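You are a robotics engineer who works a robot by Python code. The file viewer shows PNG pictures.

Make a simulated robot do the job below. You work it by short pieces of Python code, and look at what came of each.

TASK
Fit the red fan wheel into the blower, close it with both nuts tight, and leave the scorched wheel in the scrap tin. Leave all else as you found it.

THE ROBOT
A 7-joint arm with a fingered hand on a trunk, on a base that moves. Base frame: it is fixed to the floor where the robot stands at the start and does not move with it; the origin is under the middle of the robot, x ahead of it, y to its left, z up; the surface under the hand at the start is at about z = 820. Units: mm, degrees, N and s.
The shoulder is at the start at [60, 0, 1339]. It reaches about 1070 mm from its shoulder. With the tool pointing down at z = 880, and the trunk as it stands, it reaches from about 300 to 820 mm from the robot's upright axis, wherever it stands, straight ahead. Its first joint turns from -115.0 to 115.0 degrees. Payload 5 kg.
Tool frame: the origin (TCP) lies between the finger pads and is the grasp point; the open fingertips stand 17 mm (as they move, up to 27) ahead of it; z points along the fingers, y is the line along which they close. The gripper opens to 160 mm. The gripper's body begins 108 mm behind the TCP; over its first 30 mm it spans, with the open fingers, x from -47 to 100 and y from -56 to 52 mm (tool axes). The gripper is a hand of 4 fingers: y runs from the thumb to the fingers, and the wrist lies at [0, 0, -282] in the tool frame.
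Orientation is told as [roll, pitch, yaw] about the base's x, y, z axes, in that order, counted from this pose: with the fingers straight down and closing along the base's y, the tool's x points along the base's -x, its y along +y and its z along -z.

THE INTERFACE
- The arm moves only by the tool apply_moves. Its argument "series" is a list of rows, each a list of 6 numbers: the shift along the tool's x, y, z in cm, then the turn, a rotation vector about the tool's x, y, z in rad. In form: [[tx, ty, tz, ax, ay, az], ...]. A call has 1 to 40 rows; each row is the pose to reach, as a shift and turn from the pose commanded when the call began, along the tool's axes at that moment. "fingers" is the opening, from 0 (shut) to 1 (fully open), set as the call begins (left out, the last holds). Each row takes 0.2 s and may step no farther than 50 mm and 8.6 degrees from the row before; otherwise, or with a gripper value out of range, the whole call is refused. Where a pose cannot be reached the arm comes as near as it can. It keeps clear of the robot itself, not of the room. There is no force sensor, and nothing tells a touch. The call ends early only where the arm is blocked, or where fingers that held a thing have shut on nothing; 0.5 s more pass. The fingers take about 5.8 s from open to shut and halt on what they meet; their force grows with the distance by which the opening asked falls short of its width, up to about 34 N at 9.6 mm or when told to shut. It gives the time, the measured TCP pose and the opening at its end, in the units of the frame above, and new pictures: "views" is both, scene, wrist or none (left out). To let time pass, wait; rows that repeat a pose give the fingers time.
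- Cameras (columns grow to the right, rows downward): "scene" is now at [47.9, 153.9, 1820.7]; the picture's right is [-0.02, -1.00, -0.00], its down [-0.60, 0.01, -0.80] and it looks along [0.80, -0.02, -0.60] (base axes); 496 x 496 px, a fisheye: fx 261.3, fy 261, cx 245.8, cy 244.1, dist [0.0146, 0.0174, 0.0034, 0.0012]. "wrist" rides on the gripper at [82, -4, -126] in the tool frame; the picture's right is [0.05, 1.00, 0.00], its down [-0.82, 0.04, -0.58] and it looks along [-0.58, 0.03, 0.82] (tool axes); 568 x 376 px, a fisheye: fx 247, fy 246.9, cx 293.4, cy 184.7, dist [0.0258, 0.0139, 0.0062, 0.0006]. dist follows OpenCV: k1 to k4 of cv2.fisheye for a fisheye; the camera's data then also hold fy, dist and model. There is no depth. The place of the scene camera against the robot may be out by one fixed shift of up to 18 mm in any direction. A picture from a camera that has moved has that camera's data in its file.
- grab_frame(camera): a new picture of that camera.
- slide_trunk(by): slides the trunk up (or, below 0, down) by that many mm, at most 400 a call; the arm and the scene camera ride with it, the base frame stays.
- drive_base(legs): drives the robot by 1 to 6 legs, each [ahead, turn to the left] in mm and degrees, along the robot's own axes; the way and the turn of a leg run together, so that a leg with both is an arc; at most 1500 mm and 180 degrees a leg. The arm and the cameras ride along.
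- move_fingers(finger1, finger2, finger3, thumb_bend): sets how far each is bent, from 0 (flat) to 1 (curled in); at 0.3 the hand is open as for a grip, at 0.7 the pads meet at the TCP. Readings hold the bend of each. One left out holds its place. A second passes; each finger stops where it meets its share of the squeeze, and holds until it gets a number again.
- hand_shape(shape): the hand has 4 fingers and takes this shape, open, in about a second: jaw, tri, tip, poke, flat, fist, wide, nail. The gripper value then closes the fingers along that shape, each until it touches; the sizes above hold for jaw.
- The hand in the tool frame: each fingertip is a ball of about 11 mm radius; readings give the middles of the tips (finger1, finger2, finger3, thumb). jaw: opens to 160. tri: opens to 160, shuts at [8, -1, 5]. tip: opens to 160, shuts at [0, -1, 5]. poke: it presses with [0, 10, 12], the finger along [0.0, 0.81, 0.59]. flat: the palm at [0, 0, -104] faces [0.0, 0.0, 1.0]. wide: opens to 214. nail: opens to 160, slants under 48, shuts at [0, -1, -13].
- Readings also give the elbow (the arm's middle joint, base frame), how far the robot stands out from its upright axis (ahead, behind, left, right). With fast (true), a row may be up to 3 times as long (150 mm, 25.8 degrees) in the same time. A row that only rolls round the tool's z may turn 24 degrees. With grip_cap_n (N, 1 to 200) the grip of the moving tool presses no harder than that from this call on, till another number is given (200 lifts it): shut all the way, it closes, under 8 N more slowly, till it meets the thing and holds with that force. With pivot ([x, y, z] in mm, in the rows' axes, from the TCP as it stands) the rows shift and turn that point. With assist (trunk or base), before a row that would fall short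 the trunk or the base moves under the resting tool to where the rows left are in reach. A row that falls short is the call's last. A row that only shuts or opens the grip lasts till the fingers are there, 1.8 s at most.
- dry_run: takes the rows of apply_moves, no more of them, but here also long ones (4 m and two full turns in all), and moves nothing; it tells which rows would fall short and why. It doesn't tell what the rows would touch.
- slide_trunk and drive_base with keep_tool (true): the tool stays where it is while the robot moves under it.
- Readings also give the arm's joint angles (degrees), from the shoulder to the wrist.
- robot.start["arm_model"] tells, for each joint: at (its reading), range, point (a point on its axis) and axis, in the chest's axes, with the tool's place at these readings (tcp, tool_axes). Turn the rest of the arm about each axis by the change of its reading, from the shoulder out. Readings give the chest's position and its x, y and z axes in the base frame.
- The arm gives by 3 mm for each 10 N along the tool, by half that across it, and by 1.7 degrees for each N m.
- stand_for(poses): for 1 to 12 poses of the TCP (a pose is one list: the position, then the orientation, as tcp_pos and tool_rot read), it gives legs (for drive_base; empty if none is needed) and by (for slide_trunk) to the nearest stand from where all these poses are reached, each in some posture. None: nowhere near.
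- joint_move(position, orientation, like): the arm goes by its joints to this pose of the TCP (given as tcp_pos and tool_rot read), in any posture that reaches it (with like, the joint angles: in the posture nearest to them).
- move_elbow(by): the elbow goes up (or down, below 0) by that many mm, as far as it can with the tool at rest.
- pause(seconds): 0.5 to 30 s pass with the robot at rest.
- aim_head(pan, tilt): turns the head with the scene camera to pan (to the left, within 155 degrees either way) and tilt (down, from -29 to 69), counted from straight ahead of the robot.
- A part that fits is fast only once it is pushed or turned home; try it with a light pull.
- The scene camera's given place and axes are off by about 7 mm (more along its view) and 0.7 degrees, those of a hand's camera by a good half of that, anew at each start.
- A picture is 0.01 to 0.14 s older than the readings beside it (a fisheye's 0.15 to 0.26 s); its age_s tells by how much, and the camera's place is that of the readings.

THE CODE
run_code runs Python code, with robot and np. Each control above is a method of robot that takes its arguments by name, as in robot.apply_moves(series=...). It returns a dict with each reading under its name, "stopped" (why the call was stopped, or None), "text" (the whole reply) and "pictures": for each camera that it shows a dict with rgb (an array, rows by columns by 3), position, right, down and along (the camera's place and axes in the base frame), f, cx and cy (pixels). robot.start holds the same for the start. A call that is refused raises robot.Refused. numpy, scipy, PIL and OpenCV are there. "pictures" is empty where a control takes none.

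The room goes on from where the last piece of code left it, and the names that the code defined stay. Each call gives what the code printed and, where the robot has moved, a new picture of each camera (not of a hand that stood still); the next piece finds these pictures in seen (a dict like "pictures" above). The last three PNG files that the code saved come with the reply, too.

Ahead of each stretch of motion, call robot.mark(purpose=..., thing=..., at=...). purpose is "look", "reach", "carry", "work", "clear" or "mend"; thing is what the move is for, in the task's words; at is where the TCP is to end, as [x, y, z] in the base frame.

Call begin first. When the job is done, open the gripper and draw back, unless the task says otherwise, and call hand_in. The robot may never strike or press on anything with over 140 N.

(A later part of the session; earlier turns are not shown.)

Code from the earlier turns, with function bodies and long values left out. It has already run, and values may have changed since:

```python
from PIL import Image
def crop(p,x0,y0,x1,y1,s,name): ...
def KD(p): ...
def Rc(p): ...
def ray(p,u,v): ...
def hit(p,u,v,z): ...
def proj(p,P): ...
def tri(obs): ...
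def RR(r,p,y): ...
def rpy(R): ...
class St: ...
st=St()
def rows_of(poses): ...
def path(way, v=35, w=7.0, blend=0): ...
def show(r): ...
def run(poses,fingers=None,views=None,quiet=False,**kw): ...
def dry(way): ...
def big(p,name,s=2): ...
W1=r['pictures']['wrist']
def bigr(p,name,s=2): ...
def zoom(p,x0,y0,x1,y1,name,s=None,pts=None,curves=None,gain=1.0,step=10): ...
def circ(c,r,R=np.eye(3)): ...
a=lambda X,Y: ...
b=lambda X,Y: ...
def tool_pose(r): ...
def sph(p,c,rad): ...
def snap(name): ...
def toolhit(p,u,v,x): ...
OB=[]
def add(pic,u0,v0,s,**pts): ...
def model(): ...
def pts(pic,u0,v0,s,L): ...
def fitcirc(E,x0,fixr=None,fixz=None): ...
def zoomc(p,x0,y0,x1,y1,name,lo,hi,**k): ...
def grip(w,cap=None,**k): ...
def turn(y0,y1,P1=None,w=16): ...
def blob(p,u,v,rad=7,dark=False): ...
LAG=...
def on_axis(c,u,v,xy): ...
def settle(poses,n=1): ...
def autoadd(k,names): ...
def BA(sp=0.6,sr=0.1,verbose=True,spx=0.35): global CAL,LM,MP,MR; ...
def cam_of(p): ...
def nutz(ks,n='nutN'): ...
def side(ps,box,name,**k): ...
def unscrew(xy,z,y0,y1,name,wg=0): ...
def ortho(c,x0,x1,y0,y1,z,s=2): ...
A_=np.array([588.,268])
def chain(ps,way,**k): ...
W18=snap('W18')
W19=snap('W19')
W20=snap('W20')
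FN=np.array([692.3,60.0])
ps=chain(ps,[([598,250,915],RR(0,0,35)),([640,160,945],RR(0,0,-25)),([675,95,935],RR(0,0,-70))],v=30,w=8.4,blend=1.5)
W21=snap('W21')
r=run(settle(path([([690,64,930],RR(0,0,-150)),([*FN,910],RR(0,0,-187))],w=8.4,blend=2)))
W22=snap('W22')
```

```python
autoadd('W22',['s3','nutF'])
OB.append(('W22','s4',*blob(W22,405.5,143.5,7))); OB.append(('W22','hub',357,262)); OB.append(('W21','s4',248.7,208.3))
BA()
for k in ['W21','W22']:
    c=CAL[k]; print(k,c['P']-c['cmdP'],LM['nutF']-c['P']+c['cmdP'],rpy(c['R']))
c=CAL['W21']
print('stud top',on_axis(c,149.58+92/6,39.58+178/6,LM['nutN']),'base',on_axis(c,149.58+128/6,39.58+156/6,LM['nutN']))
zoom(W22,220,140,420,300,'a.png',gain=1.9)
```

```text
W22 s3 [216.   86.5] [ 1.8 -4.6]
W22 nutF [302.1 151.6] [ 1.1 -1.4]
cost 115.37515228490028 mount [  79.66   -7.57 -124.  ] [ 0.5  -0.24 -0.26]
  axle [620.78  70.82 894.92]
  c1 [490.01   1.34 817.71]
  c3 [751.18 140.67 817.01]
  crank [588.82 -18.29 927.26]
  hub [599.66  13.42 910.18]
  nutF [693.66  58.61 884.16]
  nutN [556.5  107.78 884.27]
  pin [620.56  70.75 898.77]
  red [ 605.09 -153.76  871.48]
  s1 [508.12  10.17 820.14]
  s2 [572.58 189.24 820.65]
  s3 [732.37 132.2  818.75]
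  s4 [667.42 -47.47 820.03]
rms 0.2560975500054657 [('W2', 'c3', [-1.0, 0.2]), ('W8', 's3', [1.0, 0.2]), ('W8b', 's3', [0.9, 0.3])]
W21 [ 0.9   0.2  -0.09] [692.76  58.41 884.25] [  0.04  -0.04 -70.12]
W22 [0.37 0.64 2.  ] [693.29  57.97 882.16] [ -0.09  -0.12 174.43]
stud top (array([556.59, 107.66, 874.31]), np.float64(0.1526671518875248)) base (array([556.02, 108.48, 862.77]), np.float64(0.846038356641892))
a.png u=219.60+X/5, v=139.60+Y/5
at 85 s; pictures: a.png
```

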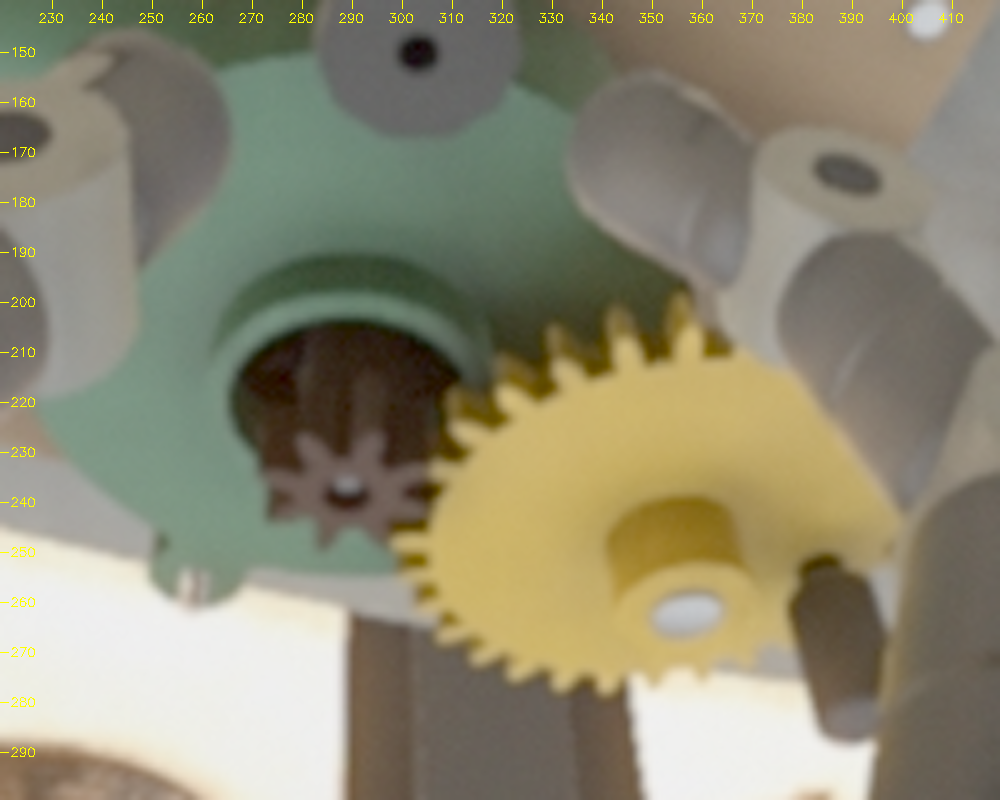

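```python
LAG['W22']=[.2,-.4,-2.2,0,0,-4.1]; LAG['W21']=[3,-6,-1,0,0,-4.1]; LAG['W18']=[1,5,-13,0,0,-2]
BA(verbose=False); c=CAL['W22']; print(LM['nutF'],c['P']-c['cmdP'])
FN=np.array([693.0,58.4])
r=run([(np.array([*FN,z]),st.R) for z in (904,896,890,888)],quiet=True)
r=grip(0,25)
W23=snap('W23'); print(blob(W23,300,170,6,True))
zoom(W23,215,70,455,300,'a.png',gain=1.6,s=4)
```

```text
rms 0.23321552074828186 [('W2', 'c3', [-1.0, 0.2]), ('W8', 's3', [1.0, 0.2]), ('W8b', 's3', [0.9, 0.4])]
[693.45  58.7  884.58] [0.15 0.9  2.14]
t 87.9 tcp [691.2, 59.1, 889.0] rot [0.0, -0.1, 173.1] w 24.0 stopped None
  q [8.9, 68.2, 22.2, 77.8, -45.0, 47.0, 110.4] elbow [432.7, -41.6, 1449.4] tips [[30.3, 112.1, -4.0], [0.0, 21.7, 6.3], [-30.5, 111.0, -2.3], [-0.1, -22.0, 3.4]]
(np.float64(299.988418230563), np.float64(168.4333512064343))
a.png u=214.62+X/4, v=69.62+Y/4
at 88 s; pictures: scene, wrist, a.png
```

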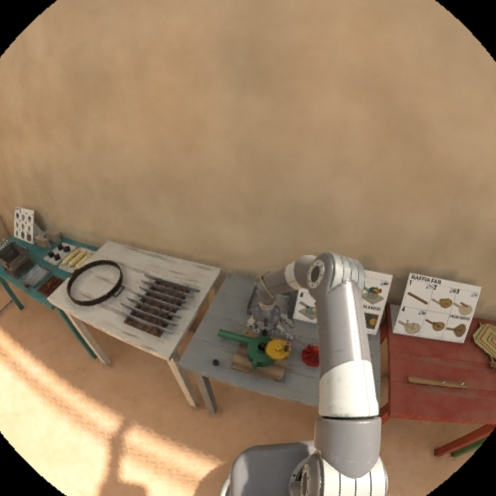

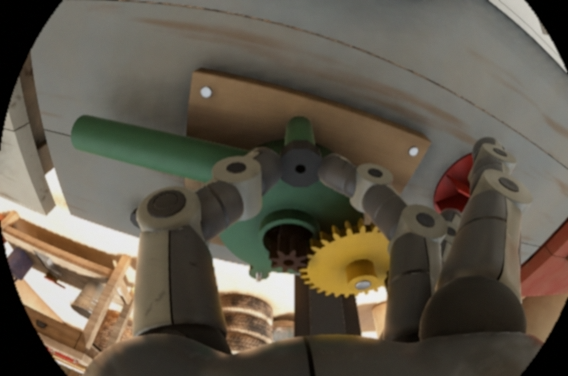

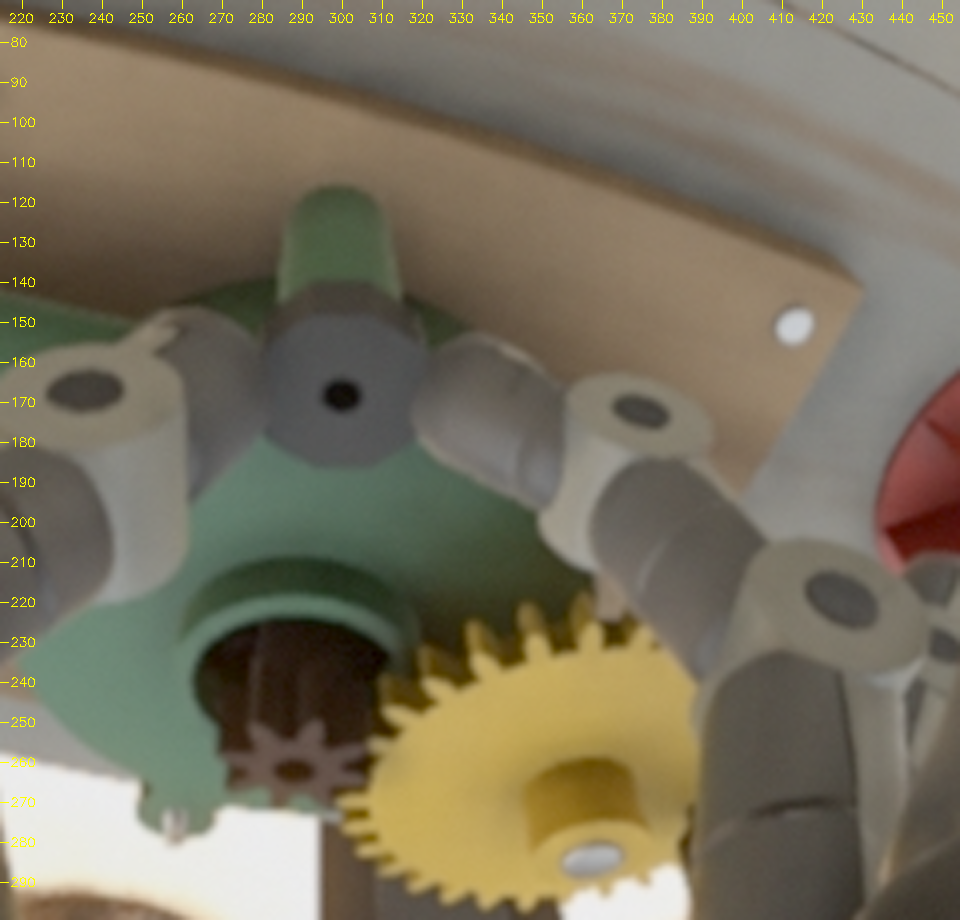

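```python
robot.mark(purpose='work',thing='far nut (unscrew)',at=[*FN,889])
r=run(settle(turn(-187,38,[*FN,888.7],w=17),2)); print(r['bend'])
W24=snap('W24'); LAG['W24']=[0,0,0,0,0,1]
autoadd('W23',['s3','s4','nutF'])
side([W23,W24],(255,125,345,205),'a.png',gain=2,s=6)
big(W24,'b.png')
```

```text
t 91.5 tcp [693.2, 59.5, 889.4] rot [0.1, -0.4, 38.1] w 24.0 stopped None
  q [21.8, 76.0, 44.1, 77.9, -76.1, 59.0, -104.5] elbow [424.2, -116.6, 1405.3] tips [[30.2, 95.4, 5.4], [0.0, 21.7, 6.3], [-30.4, 100.4, 2.0], [-0.1, -22.0, 3.4]]
[0.27, 0.65, 0.22, 0.64]
W23 s3 [204.5  92.6] [ 0.9 -0.9]
W23 s4 [412.9 150.7] [0.4 0.6]
W23 nutF [298.4 169. ] [ 1.6 -0.6]
tmp.jpg u=254.58+X/6, v=124.58+Y/6
tmp.jpg u=254.58+X/6, v=124.58+Y/6
at 92 s; pictures: scene, wrist, a.png, b.png
```

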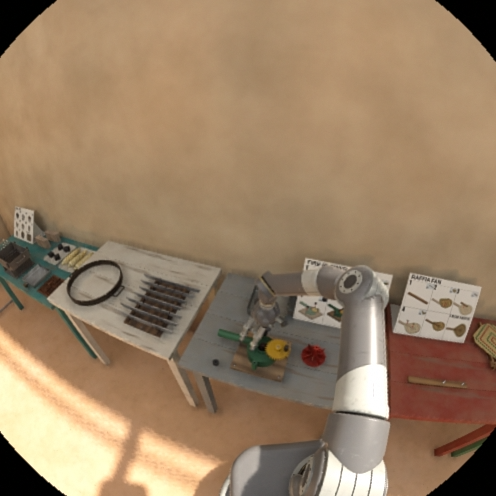

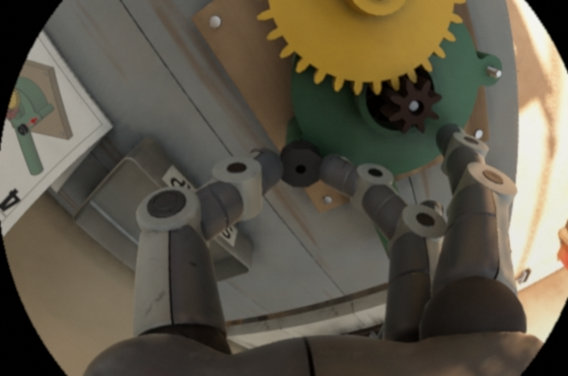

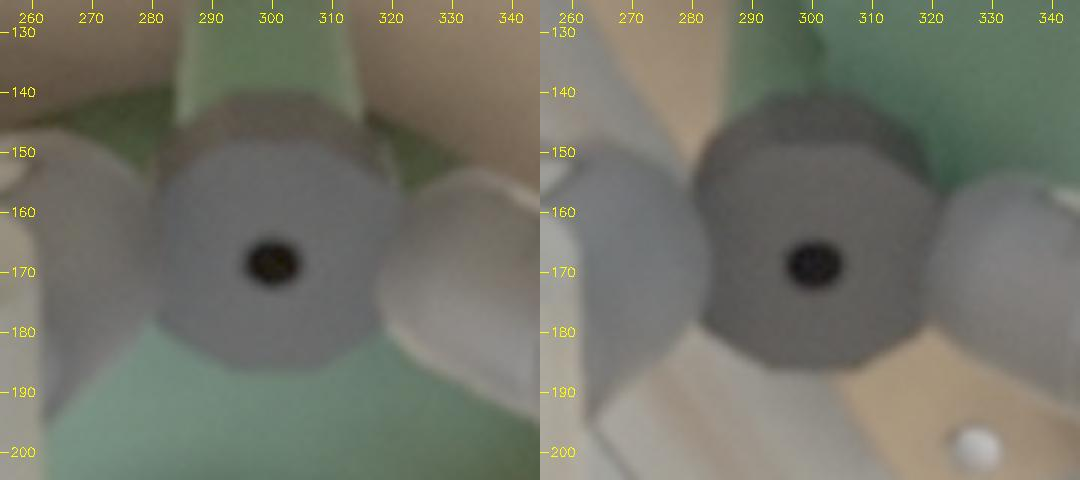

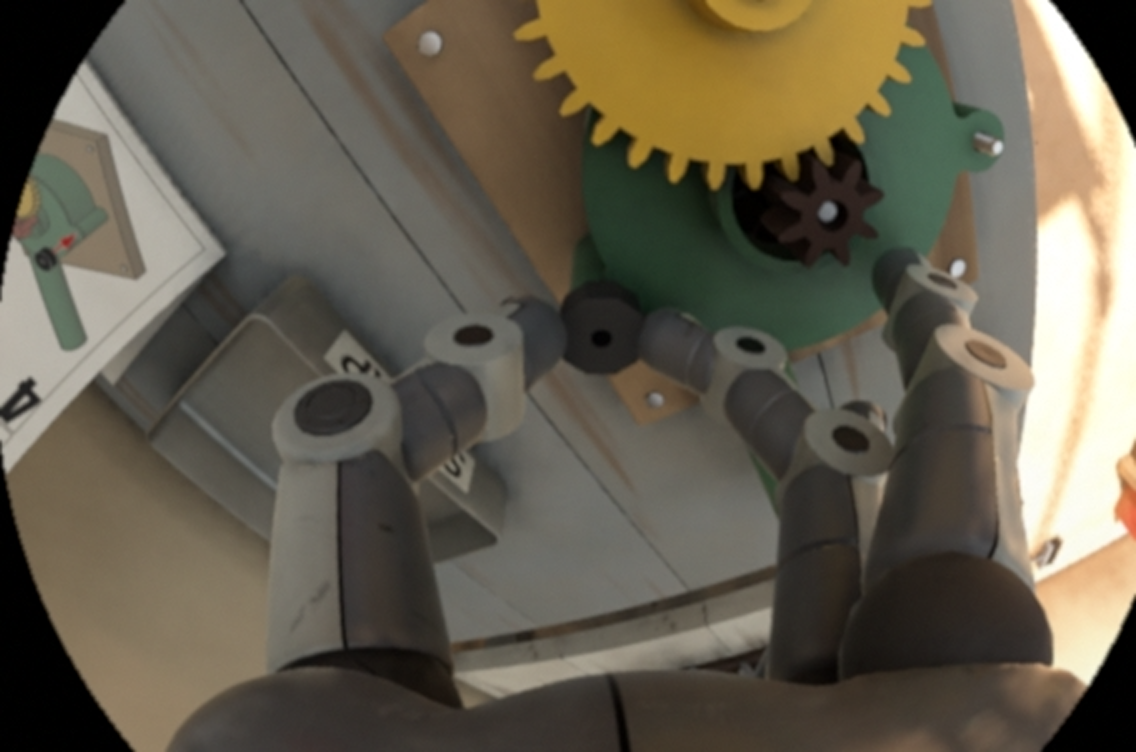

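```python
autoadd('W24',['s3','s4','axle'])
def unscrew(xy,z,y0,y1,name,pull=True):
    yn=rpy(st.R)[2]
    r=run([(st.P,st.R)]+turn(yn,y0,[*xy,z],w=21),fingers=40/160,quiet=True)
    if r['stopped']: return
    r=grip(0,25,quiet=True)
    if r['stopped'] or not 22<r['grip_width']<29: show(r); return
    r=run(turn(y0,y1,[*xy,z+.8],w=19)+[(np.array([*xy,z+3.8]),RR(0,0,y1))]*(2 if pull else 0))
    q=snap(name); print(blob(q,300,170,6,True)); return q
for i in range(3):
    q=unscrew(FN,888+.2*i,-187,38,'W%d'%(25+i),pull=i==2)
    if q is None: break
autoadd('W27',['s3','s4','axle']);BA(verbose=False)
nutz(['W23','W24','W27'],'nutF')
```

```text
W24 s3 [328.5 198.4] [-0.4  0.7]
W24 s4 [214.9  18.9] [0.7 1.4]
W24 axle [413.8 102.8] [-0.4  2.4]
t 100.2 tcp [693.6, 58.3, 889.4] rot [0.0, -0.1, 38.2] w 25.7 stopped None
  q [22.4, 76.6, 45.3, 77.9, -78.1, 60.2, -104.3] elbow [424.5, -119.8, 1402.4] tips [[30.0, 93.5, 5.1], [0.5, 20.7, 5.0], [-29.6, 93.7, 5.0], [-0.3, -23.0, 2.5]]
(np.float64(300.12616351817377), np.float64(170.45547349467452))
t 108.8 tcp [693.4, 58.3, 888.6] rot [0.0, -0.1, 38.1] w 25.4 stopped None
  q [22.3, 76.5, 45.1, 77.9, -77.8, 60.1, -104.5] elbow [425.2, -119.6, 1397.6] tips [[29.7, 96.3, 4.8], [-0.4, 22.0, 5.4], [-29.8, 94.5, 5.4], [0.4, -22.6, 3.5]]
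(np.float64(300.8746755407655), np.float64(171.53715806988353))
t 117.2 tcp [693.8, 60.4, 890.4] rot [0.1, 0.2, 38.4] w 25.2 stopped None
  q [22.2, 76.6, 45.3, 77.7, -78.1, 60.8, -104.7] elbow [426.4, -119.5, 1401.2] tips [[29.4, 96.1, 4.1], [-0.1, 20.6, 5.1], [-30.0, 102.8, 2.5], [0.1, -23.7, 3.0]]
(np.float64(299.96958449324677), np.float64(170.4040364986081))
W27 s3 [327.7 201.1] [ 0.3 -0.8]
W27 s4 [215.4  21.8] [0.8 0.1]
W27 axle [412.7 106.6] [-0.4 -1.5]
rms 0.22935446689485875 [('W2', 'c3', [-1.0, 0.2]), ('W8', 's3', [1.0, 0.2]), ('W8', 'nutF', [0.1, -0.9]), ('W8b', 's3', [0.9, 0.3])]
W23 300.0 168.4 [693.61  58.46 884.29] 0.1 [ 0.88 -0.36  4.01] [-0.29 -0.18  0.3 ]
W24 300.3 168.7 [694.16  58.   884.89] 0.8 [ 0.53 -0.16  4.24] [1.46 0.03 0.44]
W27 300.0 170.4 [694.12  58.03 886.48] 0.7 [ 0.02 -0.32  3.12] [ 0.96 -0.1  -2.61]
at 117 s; pictures: scene, wrist
```

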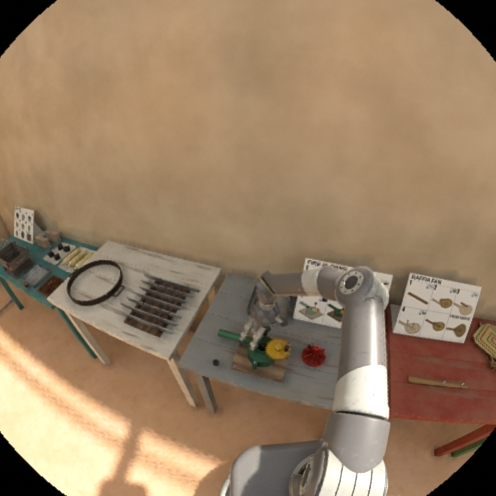

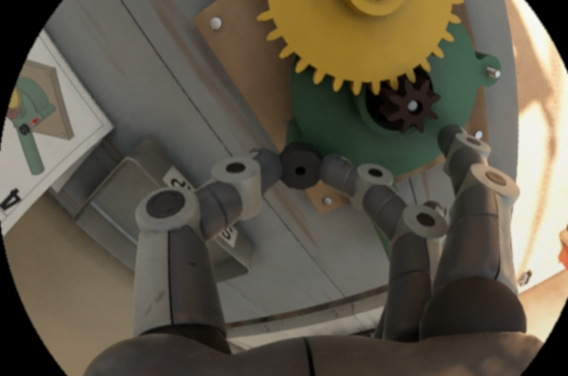

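```python
q=unscrew(FN,888.8,-187,38,'W28',pull=False)
if q is not None: q=unscrew(FN,889.2,-187,38,'W29',pull=True)
autoadd('W29',['s3','s4','axle']);BA(verbose=False)
nutz(['W23','W27','W29'],'nutF')
```

```text
t 125.9 tcp [693.1, 61.3, 889.7] rot [0.1, -0.2, 38.1] w 24.4 stopped None
  q [22.5, 76.6, 45.5, 77.9, -78.2, 60.3, -104.3] elbow [425.5, -119.8, 1402.5] tips [[29.7, 97.7, 4.2], [0.1, 21.0, 5.2], [-29.1, 95.2, 5.1], [-0.2, -22.2, 2.7]]
(np.float64(300.1713007675494), np.float64(169.4731866009251))
t 134.5 tcp [692.5, 59.3, 890.9] rot [0.3, 0.0, 38.3] w 24.3 stopped None
  q [22.5, 76.6, 45.5, 77.9, -77.8, 60.5, -104.7] elbow [425.0, -124.1, 1403.0] tips [[30.2, 93.8, 5.5], [0.7, 20.5, 4.7], [-29.6, 95.0, 4.3], [0.7, -23.7, 2.7]]
(np.float64(300.41958914992614), np.float64(171.19543752128018))
W29 s3 [326.9 198.2] [1.2 1.1]
W29 s4 [215.1  20.6] [0.5 1.5]
W29 axle [410.4 102.9] [1.5 1.9]
rms 0.22836504011287212 [('W2', 'c3', [-1.0, 0.2]), ('W8', 's3', [1.0, 0.2]), ('W8', 'nutF', [0.1, -1.0]), ('W8b', 's3', [0.9, 0.4])]
W23 300.0 168.4 [693.61  58.58 884.4 ] 0.1 [ 0.9  -0.4   3.95] [-0.32 -0.11  0.35]
W27 300.0 170.4 [694.13  58.15 886.66] 0.8 [ 0.06 -0.37  3.02] [ 0.97  0.08 -2.51]
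W29 300.4 171.2 [694.12  58.17 888.24] 0.7 [-0.12 -0.09  2.44] [ 0.98 -0.24 -2.33]
at 135 s; pictures: scene, wrist
```

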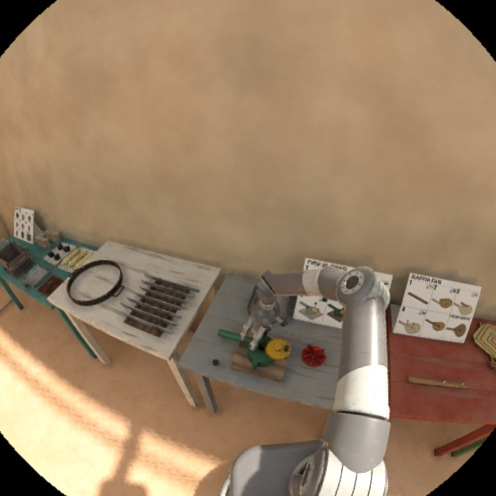

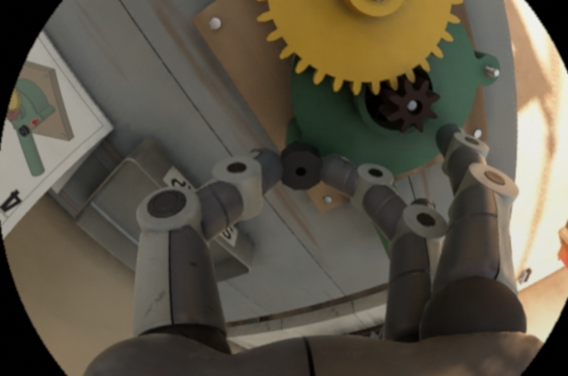

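```python
q=unscrew(FN,889.6,-125,38,'W30',pull=True)
autoadd('W30',['s3','s4','axle']);BA(verbose=False)
nutz(['W23','W29','W30'],'nutF')
```

```text
t 143.5 tcp [692.3, 58.4, 893.3] rot [0.2, -0.1, 38.0] w 24.7 stopped None
  q [22.4, 76.3, 45.4, 77.9, -77.5, 60.6, -104.7] elbow [424.6, -121.2, 1403.1] tips [[30.1, 95.1, 4.4], [0.0, 22.4, 5.5], [-30.5, 93.3, 4.0], [-0.3, -23.4, 3.2]]
(np.float64(300.5071488207055), np.float64(173.0773324984346))
W30 s3 [327.7 196.6] [-0.   1.3]
W30 s4 [217.1  21.2] [-0.2  0.7]
W30 axle [409.3 102. ] [0.5 1.8]
rms 0.2255569087454492 [('W2', 'c3', [-1.0, 0.2]), ('W8', 's3', [1.0, 0.2]), ('W8', 'nutF', [0.1, -1.0]), ('W8b', 's3', [0.9, 0.4])]
W23 300.0 168.4 [693.65  58.63 884.43] 0.1 [ 0.92 -0.42  3.96] [-0.3  -0.07  0.38]
W29 300.4 171.2 [694.16  58.22 888.29] 0.7 [-0.11 -0.1   2.46] [ 1.02 -0.18 -2.24]
W30 300.5 173.1 [694.09  58.29 892.85] 0.6 [-0.23 -0.07  0.56] [ 0.87 -0.21  0.01]
at 144 s; pictures: scene, wrist
```

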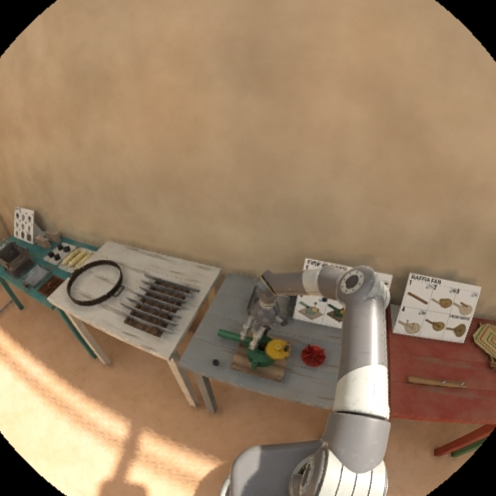

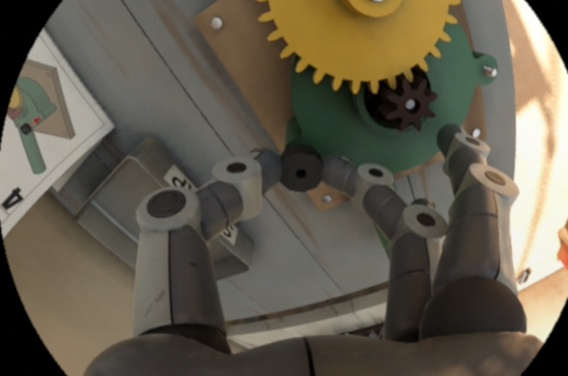

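```python
B_=np.array([609.,327])
robot.mark(purpose='carry',thing='far nut',at=[*B_,820])
ps=[(np.array([*FN,z]),st.R) for z in (897,904,913)]
ps=chain(ps,[([690,85,930],RR(0,0,40)),([625,290,912],RR(0,0,62)),([*B_,860],RR(0,0,70)),([*B_,832],RR(0,0,70))],v=30,blend=.8)
ps+=[(np.array([*B_,z]),RR(0,0,70)) for z in (825,821,819,819,819)]
r=run(ps)
W31=snap('W31'); print(cam_of(W31)['P'],blob(W31,300,171,6,True))
```

```text
t 147.8 tcp [607.7, 328.3, 820.9] rot [0.1, 0.1, 69.8] w 24.7 stopped None
  q [-3.8, 86.5, 47.1, 70.7, -85.1, 60.4, -110.3] elbow [445.0, 54.1, 1335.0] tips [[30.1, 95.1, 4.4], [0.7, 21.0, 4.9], [-30.5, 93.3, 4.0], [-0.3, -23.4, 3.2]]
[610.39 328.27 820.38] (np.float64(300.46280991735534), np.float64(173.07585132620832))
at 148 s; pictures: scene, wrist
```

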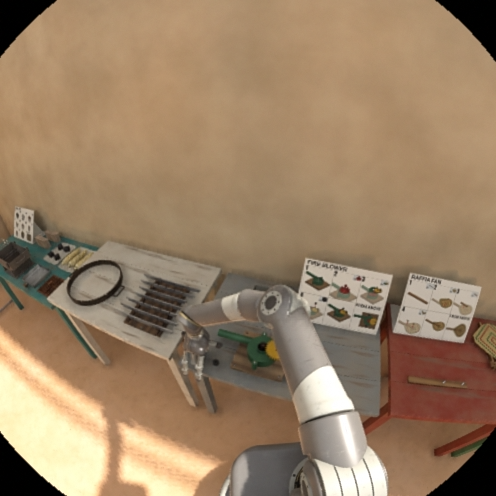

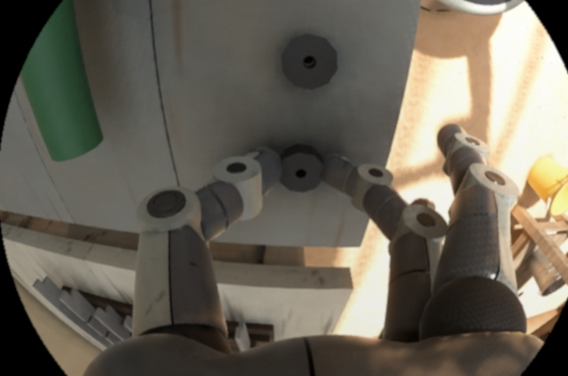

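```python
BA()
a21=lambda L:pts('W21',149.58,39.58,6,L)
a22=lambda L:pts('W22',219.6,139.6,5,L)
a23=lambda L:pts('W23',214.62,69.62,4,L)
a3=lambda L:pts('W3',254.6,-.4,5,L)
E=a21([(75,480),(125,270),(300,120),(460,90),(700,145),(860,300),(928,530),(890,720),(700,875)])+a22([(40,420),(100,490),(350,575),(260,60),(560,105)])+a23([(20,670),(70,735),(300,805),(450,335),(230,340)])+a3([(203,660),(230,750),(300,840),(860,590),(800,400),(700,325),(530,290)])
print('cover',fitcirc(E,[620,71,868,64]))
E=a21([(308,540),(350,465),(440,433),(540,470),(607,570)])+a22([(230,400),(270,340),(350,320),(430,345)])+a23([(192,690),(230,635),(300,618),(370,640)])+a3([(445,660),(480,590),(570,552),(650,590),(672,650)])
print('collar in',fitcirc(E,[620,71,875,20]))
E=a21([(277,540),(320,440),(440,395),(570,445),(645,580)])+a22([(350,289),(260,320),(440,315)])+a23([(300,591),(220,615),(380,615)])+a3([(415,670),(570,520),(700,640)])
print('collar out',fitcirc(E,[620,71,875,24]))
E=a22([(350,253),(260,280),(440,280)])+a23([(300,558),(220,582),(380,578)])+a21([(470,372)])
print('collar base',fitcirc(E,[620,71,865,24],fixr=24))
print('hub base',on_axis(CAL['W22'],219.6+678/5,139.6+540/5,LM['hub']),'hub top',on_axis(CAL['W22'],219.6+686/5,139.6+607/5,LM['hub']))
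zoom(CAL['W24'],250,0,510,160,'a.png',gain=1.7)
zoom(CAL['W7'],190,130,350,310,'b.png',gain=1.9)
zoom(W1,215,225,385,360,'c.png',gain=1.2)
im=np.array(Image.open('c.png'))[::-1,::-1];Image.fromarray(im).save('c.png')
```

```text
cost 86.19442914222867 mount [  79.61   -7.71 -124.  ] [ 0.5  -0.24 -0.27]
  axle [620.85  70.94 895.27]
  c1 [490.23   1.39 817.94]
  c3 [750.84 140.67 817.7 ]
  crank [588.97 -18.21 927.45]
  hub [599.88  13.21 910.26]
  nutF [693.65  58.74 884.48]
  nutN [556.65 107.75 884.52]
  pin [620.64  70.84 899.07]
  red [ 605.3  -153.7   871.64]
  s1 [508.35  10.28 820.42]
  s2 [572.7  189.08 821.1 ]
  s3 [731.92 132.19 819.65]
  s4 [668.02 -47.38 820.12]
rms 0.2255569087454492 [('W2', 'c3', [-1.0, 0.2]), ('W8', 's3', [1.0, 0.2]), ('W8', 'nutF', [0.1, -1.0]), ('W8b', 's3', [0.9, 0.4])]
cover (array([621.65,  71.13, 865.91,  64.46]), array([-0.2,  0.6,  0.4, -0.3,  0.4, -0.3, -0.8,  1. , -0. , -0.1,  0.5,
        0.1, -1.7, -1.1, -0.2,  0.8, -3.3, 13.5,  8.4,  0.2, -0. , -0.3,
        0.2,  0.3, -0.8, -0.6]))
collar in (array([620.76,  71.17, 879.52,  21.05]), array([-0.1,  0.1,  0.3, -0.2,  0.5, -0.1,  0. ,  0. , -0.2,  0.2, -0.3,
        0.3,  0. ,  0. , -0.2, -0.1, -0.3, -0. ]))
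collar out (array([620.91,  70.81, 878.6 ,  26.33]), array([-0.5,  0.3,  0.3, -0.2,  0. ,  0.4, -1.4, -0.3,  0.9, -0.9, -0. ,
        0.1,  0.3,  0.3]))
collar base (array([618.38,  70.65, 862.1 ,  24.  ]), array([ 0.2,  0.6, -0. , -0.6, -0.4,  0.3,  0.1,  0. ]))
hub base (array([600.18,  12.18, 894.05]), np.float64(1.0700781931070342)) hub top (array([599.88,  13.21, 909.04]), np.float64(0.003051664636122251))
a.png u=249.62+X/4, v=-0.38+Y/4
b.png u=189.58+X/6, v=129.58+Y/6
c.png u=214.58+X/6, v=224.58+Y/6
at 148 s; pictures: a.png, b.png, c.png
```

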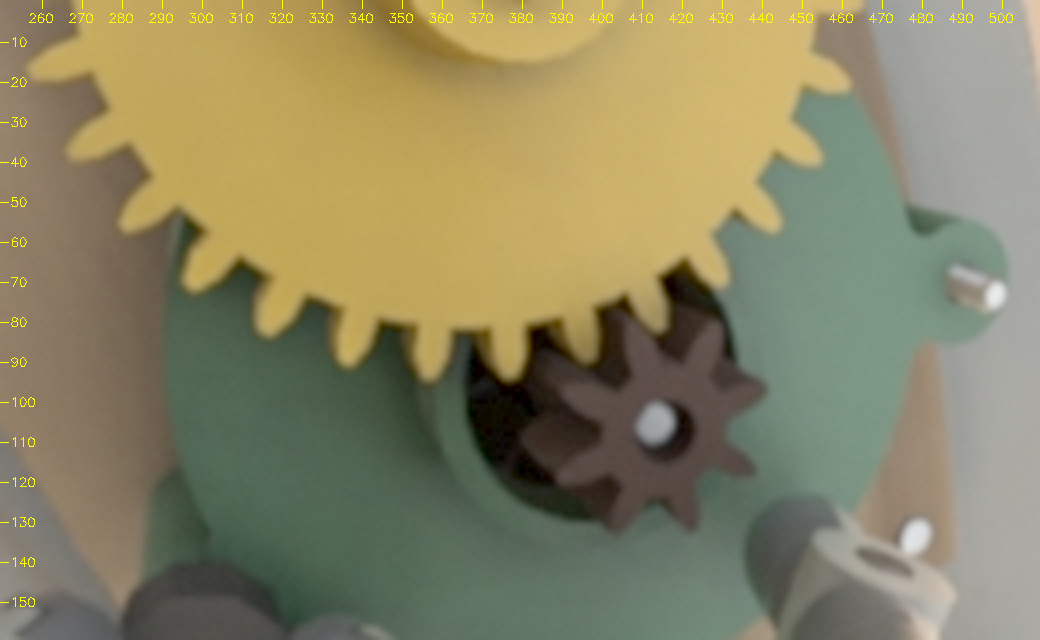

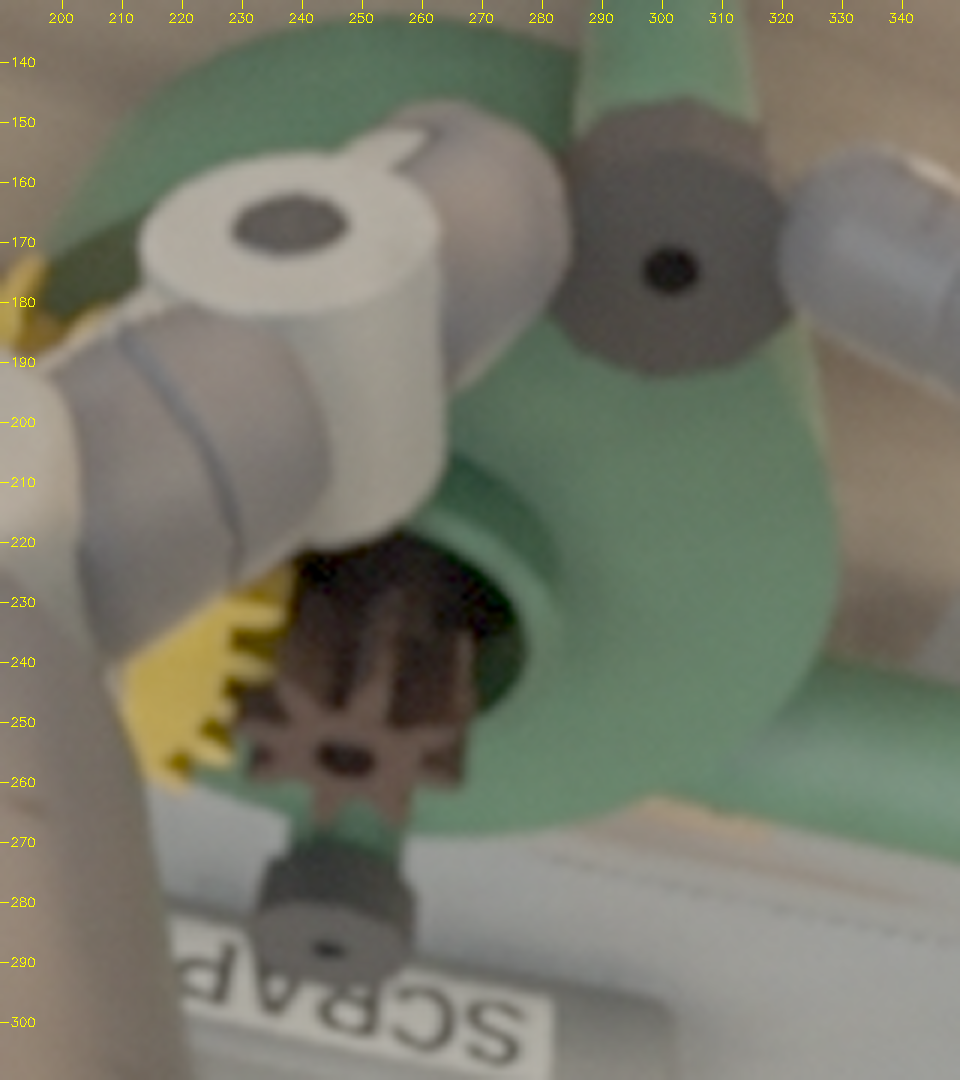

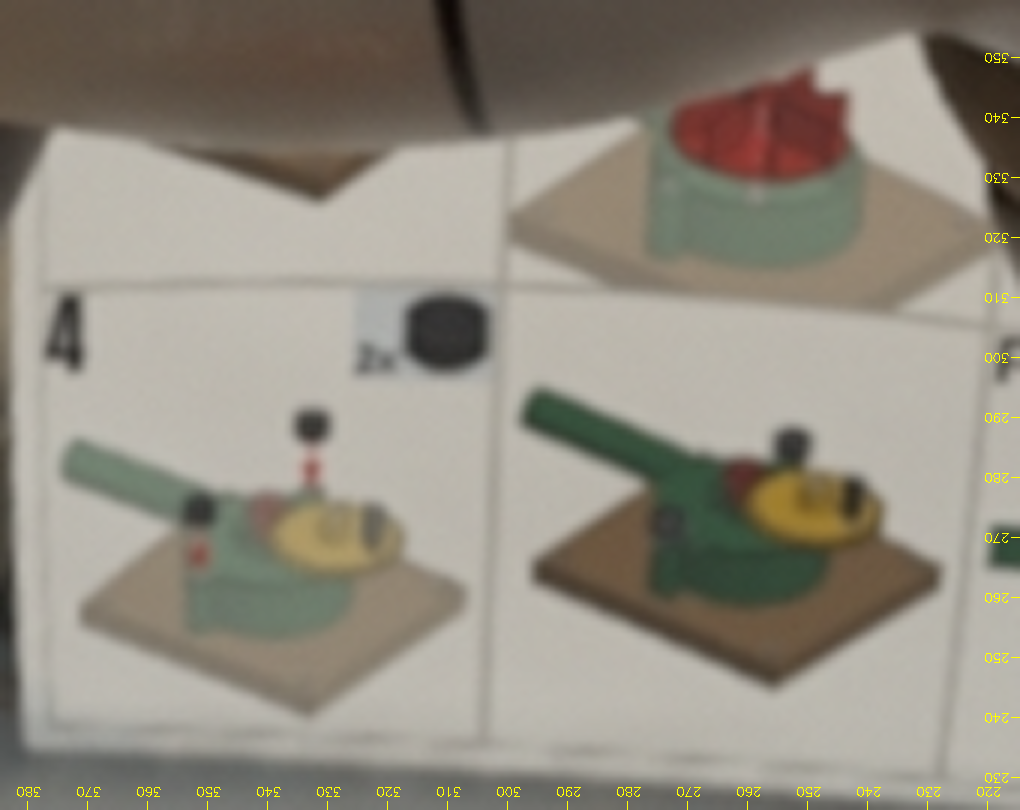

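```python
robot.mark(purpose='clear',thing='far nut',at=[*B_,850])
r=run([(np.array([*B_,820.5]),st.R)]*4,fingers=42/160,quiet=True)
W32=snap('W32'); print(r['grip_width'],blob(W32,300,170,6,True))
CC=np.array([620.0,71.4])
robot.mark(purpose='reach',thing='blower cover',at=[*CC,883])
ps=[(np.array([*B_,z]),st.R) for z in (826,842)]
ps=chain(ps,[([611,300,925],RR(0,0,35)),([617,150,950],RR(0,0,-60)),([*CC,940],RR(0,0,-105)),([*CC,915],RR(0,0,-110))],v=30,w=8.4,blend=1.5)
r=run(settle(ps,3),fingers=68/160)
W33=snap('W33'); big(W33,'a.png')
```

```text
42.9 (np.float64(299.65797349294576), np.float64(169.4974348011971))
t 154.8 tcp [619.3, 71.1, 914.7] rot [0.1, -0.1, -110.0] w 66.7 stopped None
  q [21.0, 63.9, 37.9, 96.1, -69.4, 48.0, 54.3] elbow [406.1, -105.1, 1480.2] tips [[30.3, 124.2, -14.8], [-0.2, 44.5, 5.8], [-29.8, 124.3, -15.2], [-0.1, -46.2, 4.2]]
at 155 s; pictures: scene, wrist, a.png
```

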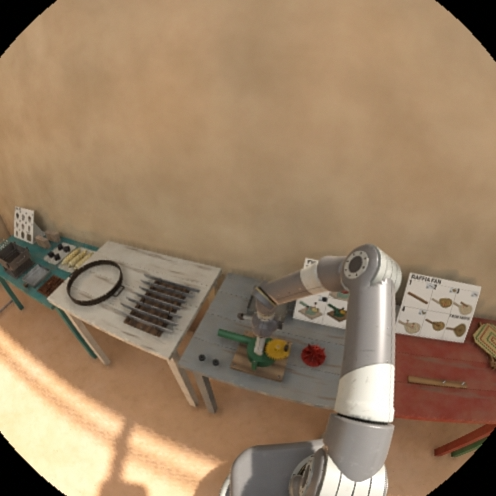

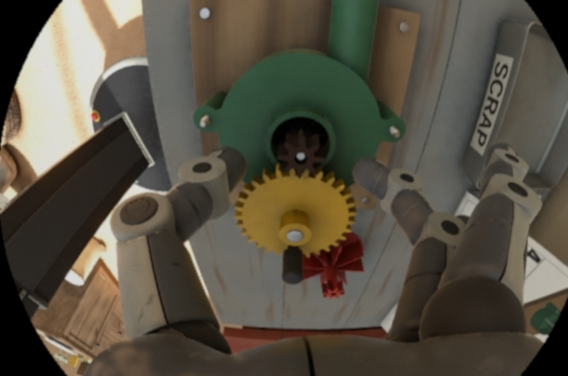

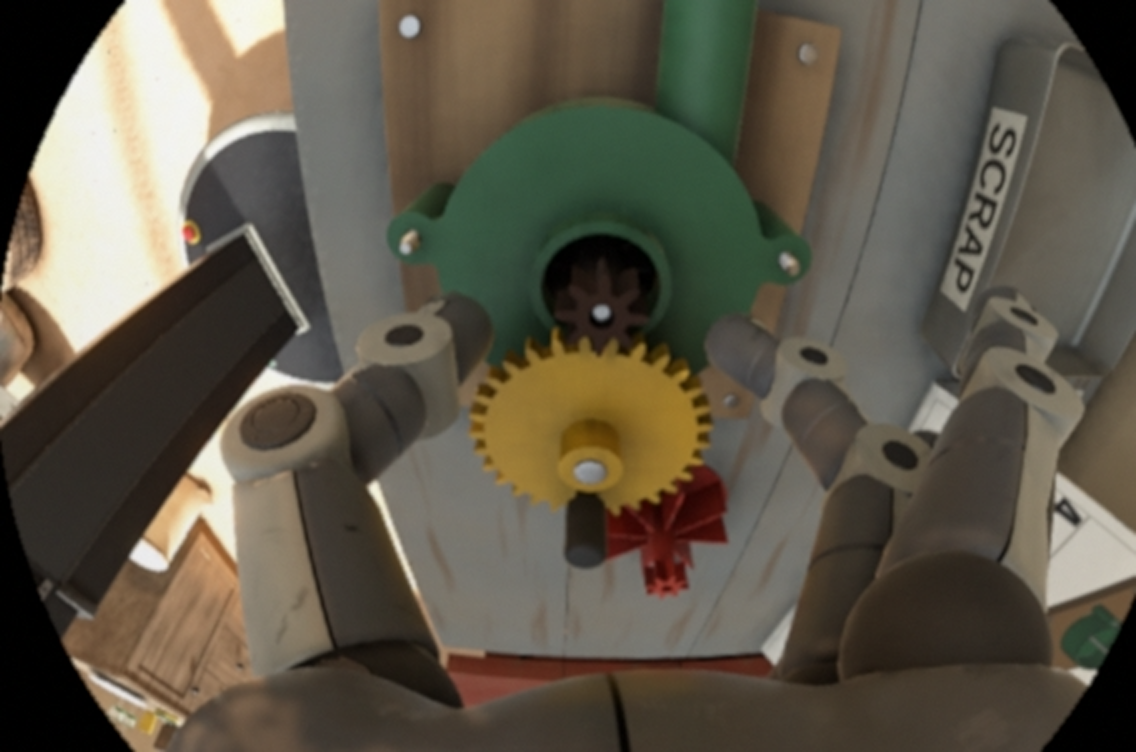

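```python
autoadd('W33',['s2','s3','s4','axle']); OB.append(('W33','hub',294.6,235.6)); OB.append(('W33','red',334,293.7))
BA(verbose=False); c=CAL['W33']; print(c['P']-c['cmdP'],LM['axle'],c['R'].T@(LM['axle']-c['P']))
CC=(LM['axle']-(c['P']-c['cmdP']))[:2]; print(CC)
assert np.linalg.norm(CC-[620,71.4])<2.5
r=run([(np.array([*CC,z]),st.R) for z in (908,897,888,884,882.5,882.5,882.5)])
W34=snap('W34'); print(cam_of(W34)['P'])
r=grip(0,30)
W35=snap('W35')
side([W34,W35],(180,50,420,300),'a.png',gain=1.7,s=3)
```

```text
W33 s2 [203.3  12.5] [0.9 0.2]
W33 s3 [402.8  25.6] [-0.2  0.7]
W33 s4 [364.9 200.7] [-1.4 -1.2]
W33 axle [299.9 155.8] [ 0.5 -0.1]
rms 0.2467880163310727 [('W2', 'c3', [-1.0, 0.2]), ('W8', 's3', [1.0, 0.2]), ('W8', 'nutF', [0.1, -1.0]), ('W8b', 's3', [0.9, 0.4]), ('W33', 's4', [1.2, 0.8])]
[ 0.7  -0.84  1.46] [620.87  70.91 895.3 ] [ 0.37 -0.   21.16]
[620.16  71.75]
t 156.5 tcp [617.5, 71.8, 884.9] rot [0.4, 0.0, -110.0] w 66.5 stopped None
  q [19.3, 66.9, 35.6, 94.7, -70.5, 45.1, 56.5] elbow [414.9, -99.9, 1458.1] tips [[30.3, 124.2, -14.8], [-0.2, 44.5, 5.8], [-30.1, 125.9, -14.2], [-0.1, -46.2, 4.2]]
[619.77  71.05 885.33]
t 158.4 tcp [618.0, 71.8, 884.7] rot [0.2, 0.0, -109.8] w 45.9 stopped None
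  q [19.4, 67.1, 35.7, 94.4, -70.3, 45.4, 55.9] elbow [414.9, -102.2, 1458.3] tips [[30.1, 110.2, -3.5], [-0.1, 34.4, 5.5], [-30.3, 110.9, -3.5], [0.5, -33.9, 2.9]]
tmp.jpg u=179.67+X/3, v=49.67+Y/3
tmp.jpg u=179.67+X/3, v=49.67+Y/3
at 158 s; pictures: scene, wrist, a.png
```

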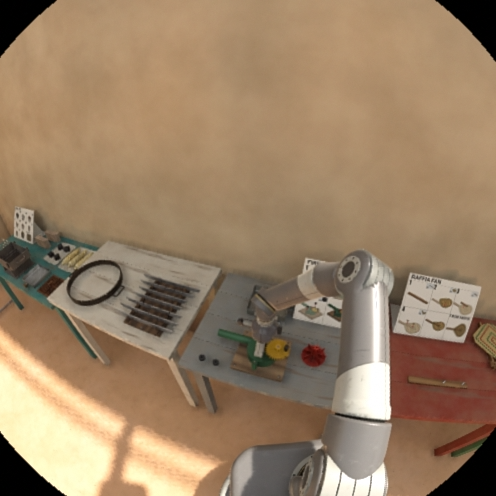

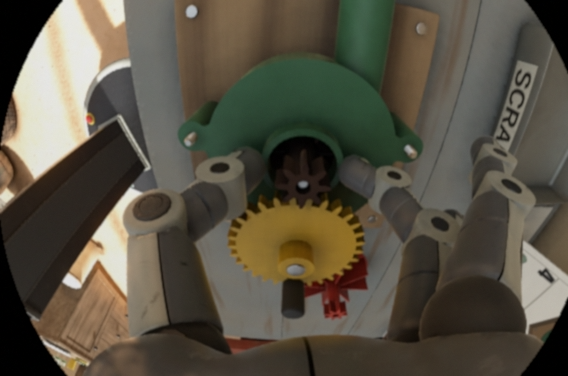

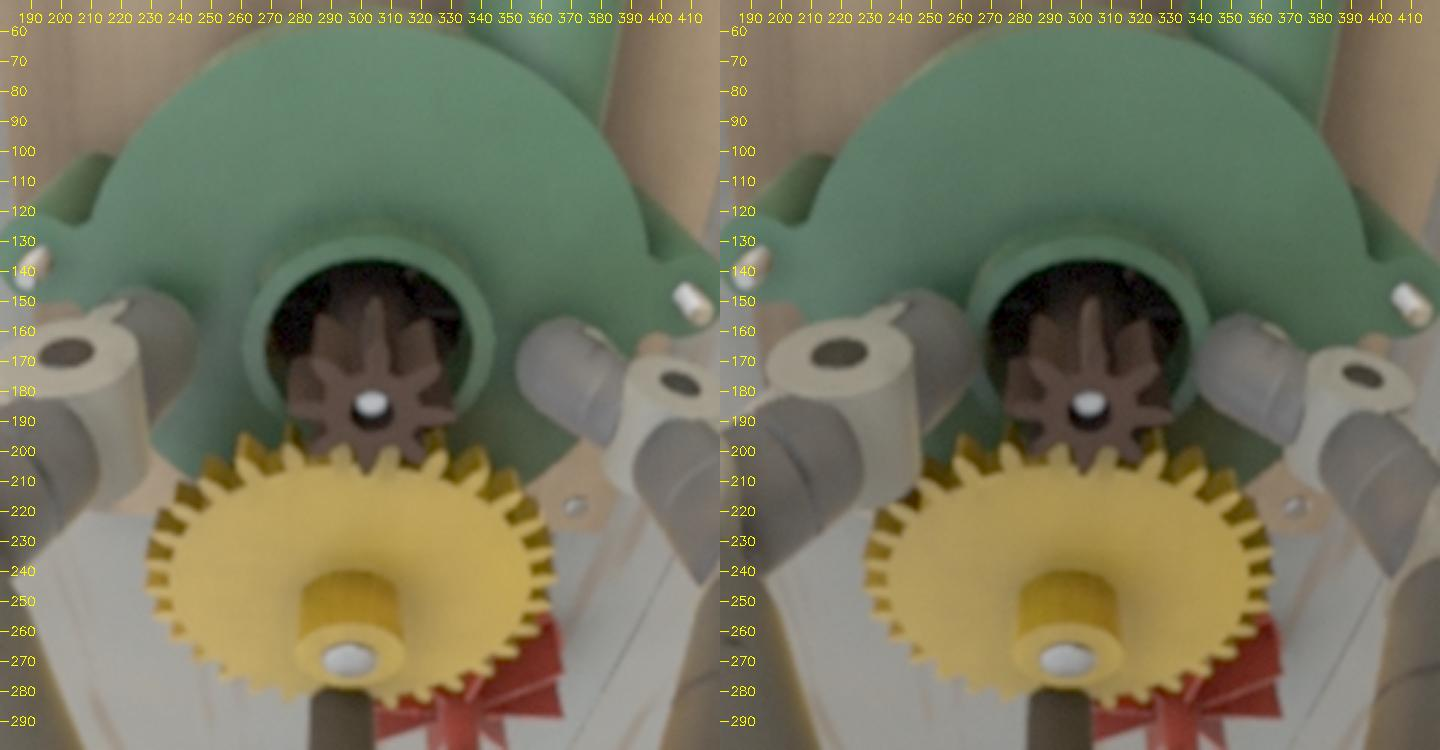

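```python
C_=np.array([475.,-240])
robot.mark(purpose='carry',thing='blower cover',at=[*C_,824])
r=run([(np.array([*CC,z]),st.R) for z in (885,887,889,891,891,891)])
W36=snap('W36'); print(cam_of(W36)['P'])
for q in (W35,W36): print('hub',blob(q,295.5,269.5,11),'axle',blob(q,302.5,182,8),'s2',blob(q,191,11,8))
side([W35,W36],(170,40,440,330),'a.png',gain=1.7,s=3)
```

```text
t 159.8 tcp [619.9, 72.7, 893.2] rot [0.6, 0.1, -109.9] w 36.0 stopped None
  q [19.5, 66.1, 35.9, 94.9, -70.2, 45.6, 56.1] elbow [413.5, -99.5, 1464.4] tips [[29.8, 94.8, 4.7], [0.0, 25.8, 4.1], [-29.9, 94.4, 5.0], [0.0, -24.8, 1.5]]
[621.52  71.34 892.27]
hub (np.float64(294.24978466838934), np.float64(269.39270333456386)) axle (np.float64(302.7142064276671), np.float64(183.85385989558944)) s2 (np.float64(190.9697397914433), np.float64(11.091462820387875))
hub (np.float64(289.8820308274743), np.float64(261.42712276906434)) axle (np.float64(298.8398708884107), np.float64(177.29311404857054)) s2 (np.float64(192.23808599437055), np.float64(13.246336018635349))
tmp.jpg u=169.67+X/3, v=39.67+Y/3
tmp.jpg u=169.67+X/3, v=39.67+Y/3
at 160 s; pictures: scene, wrist, a.png
```

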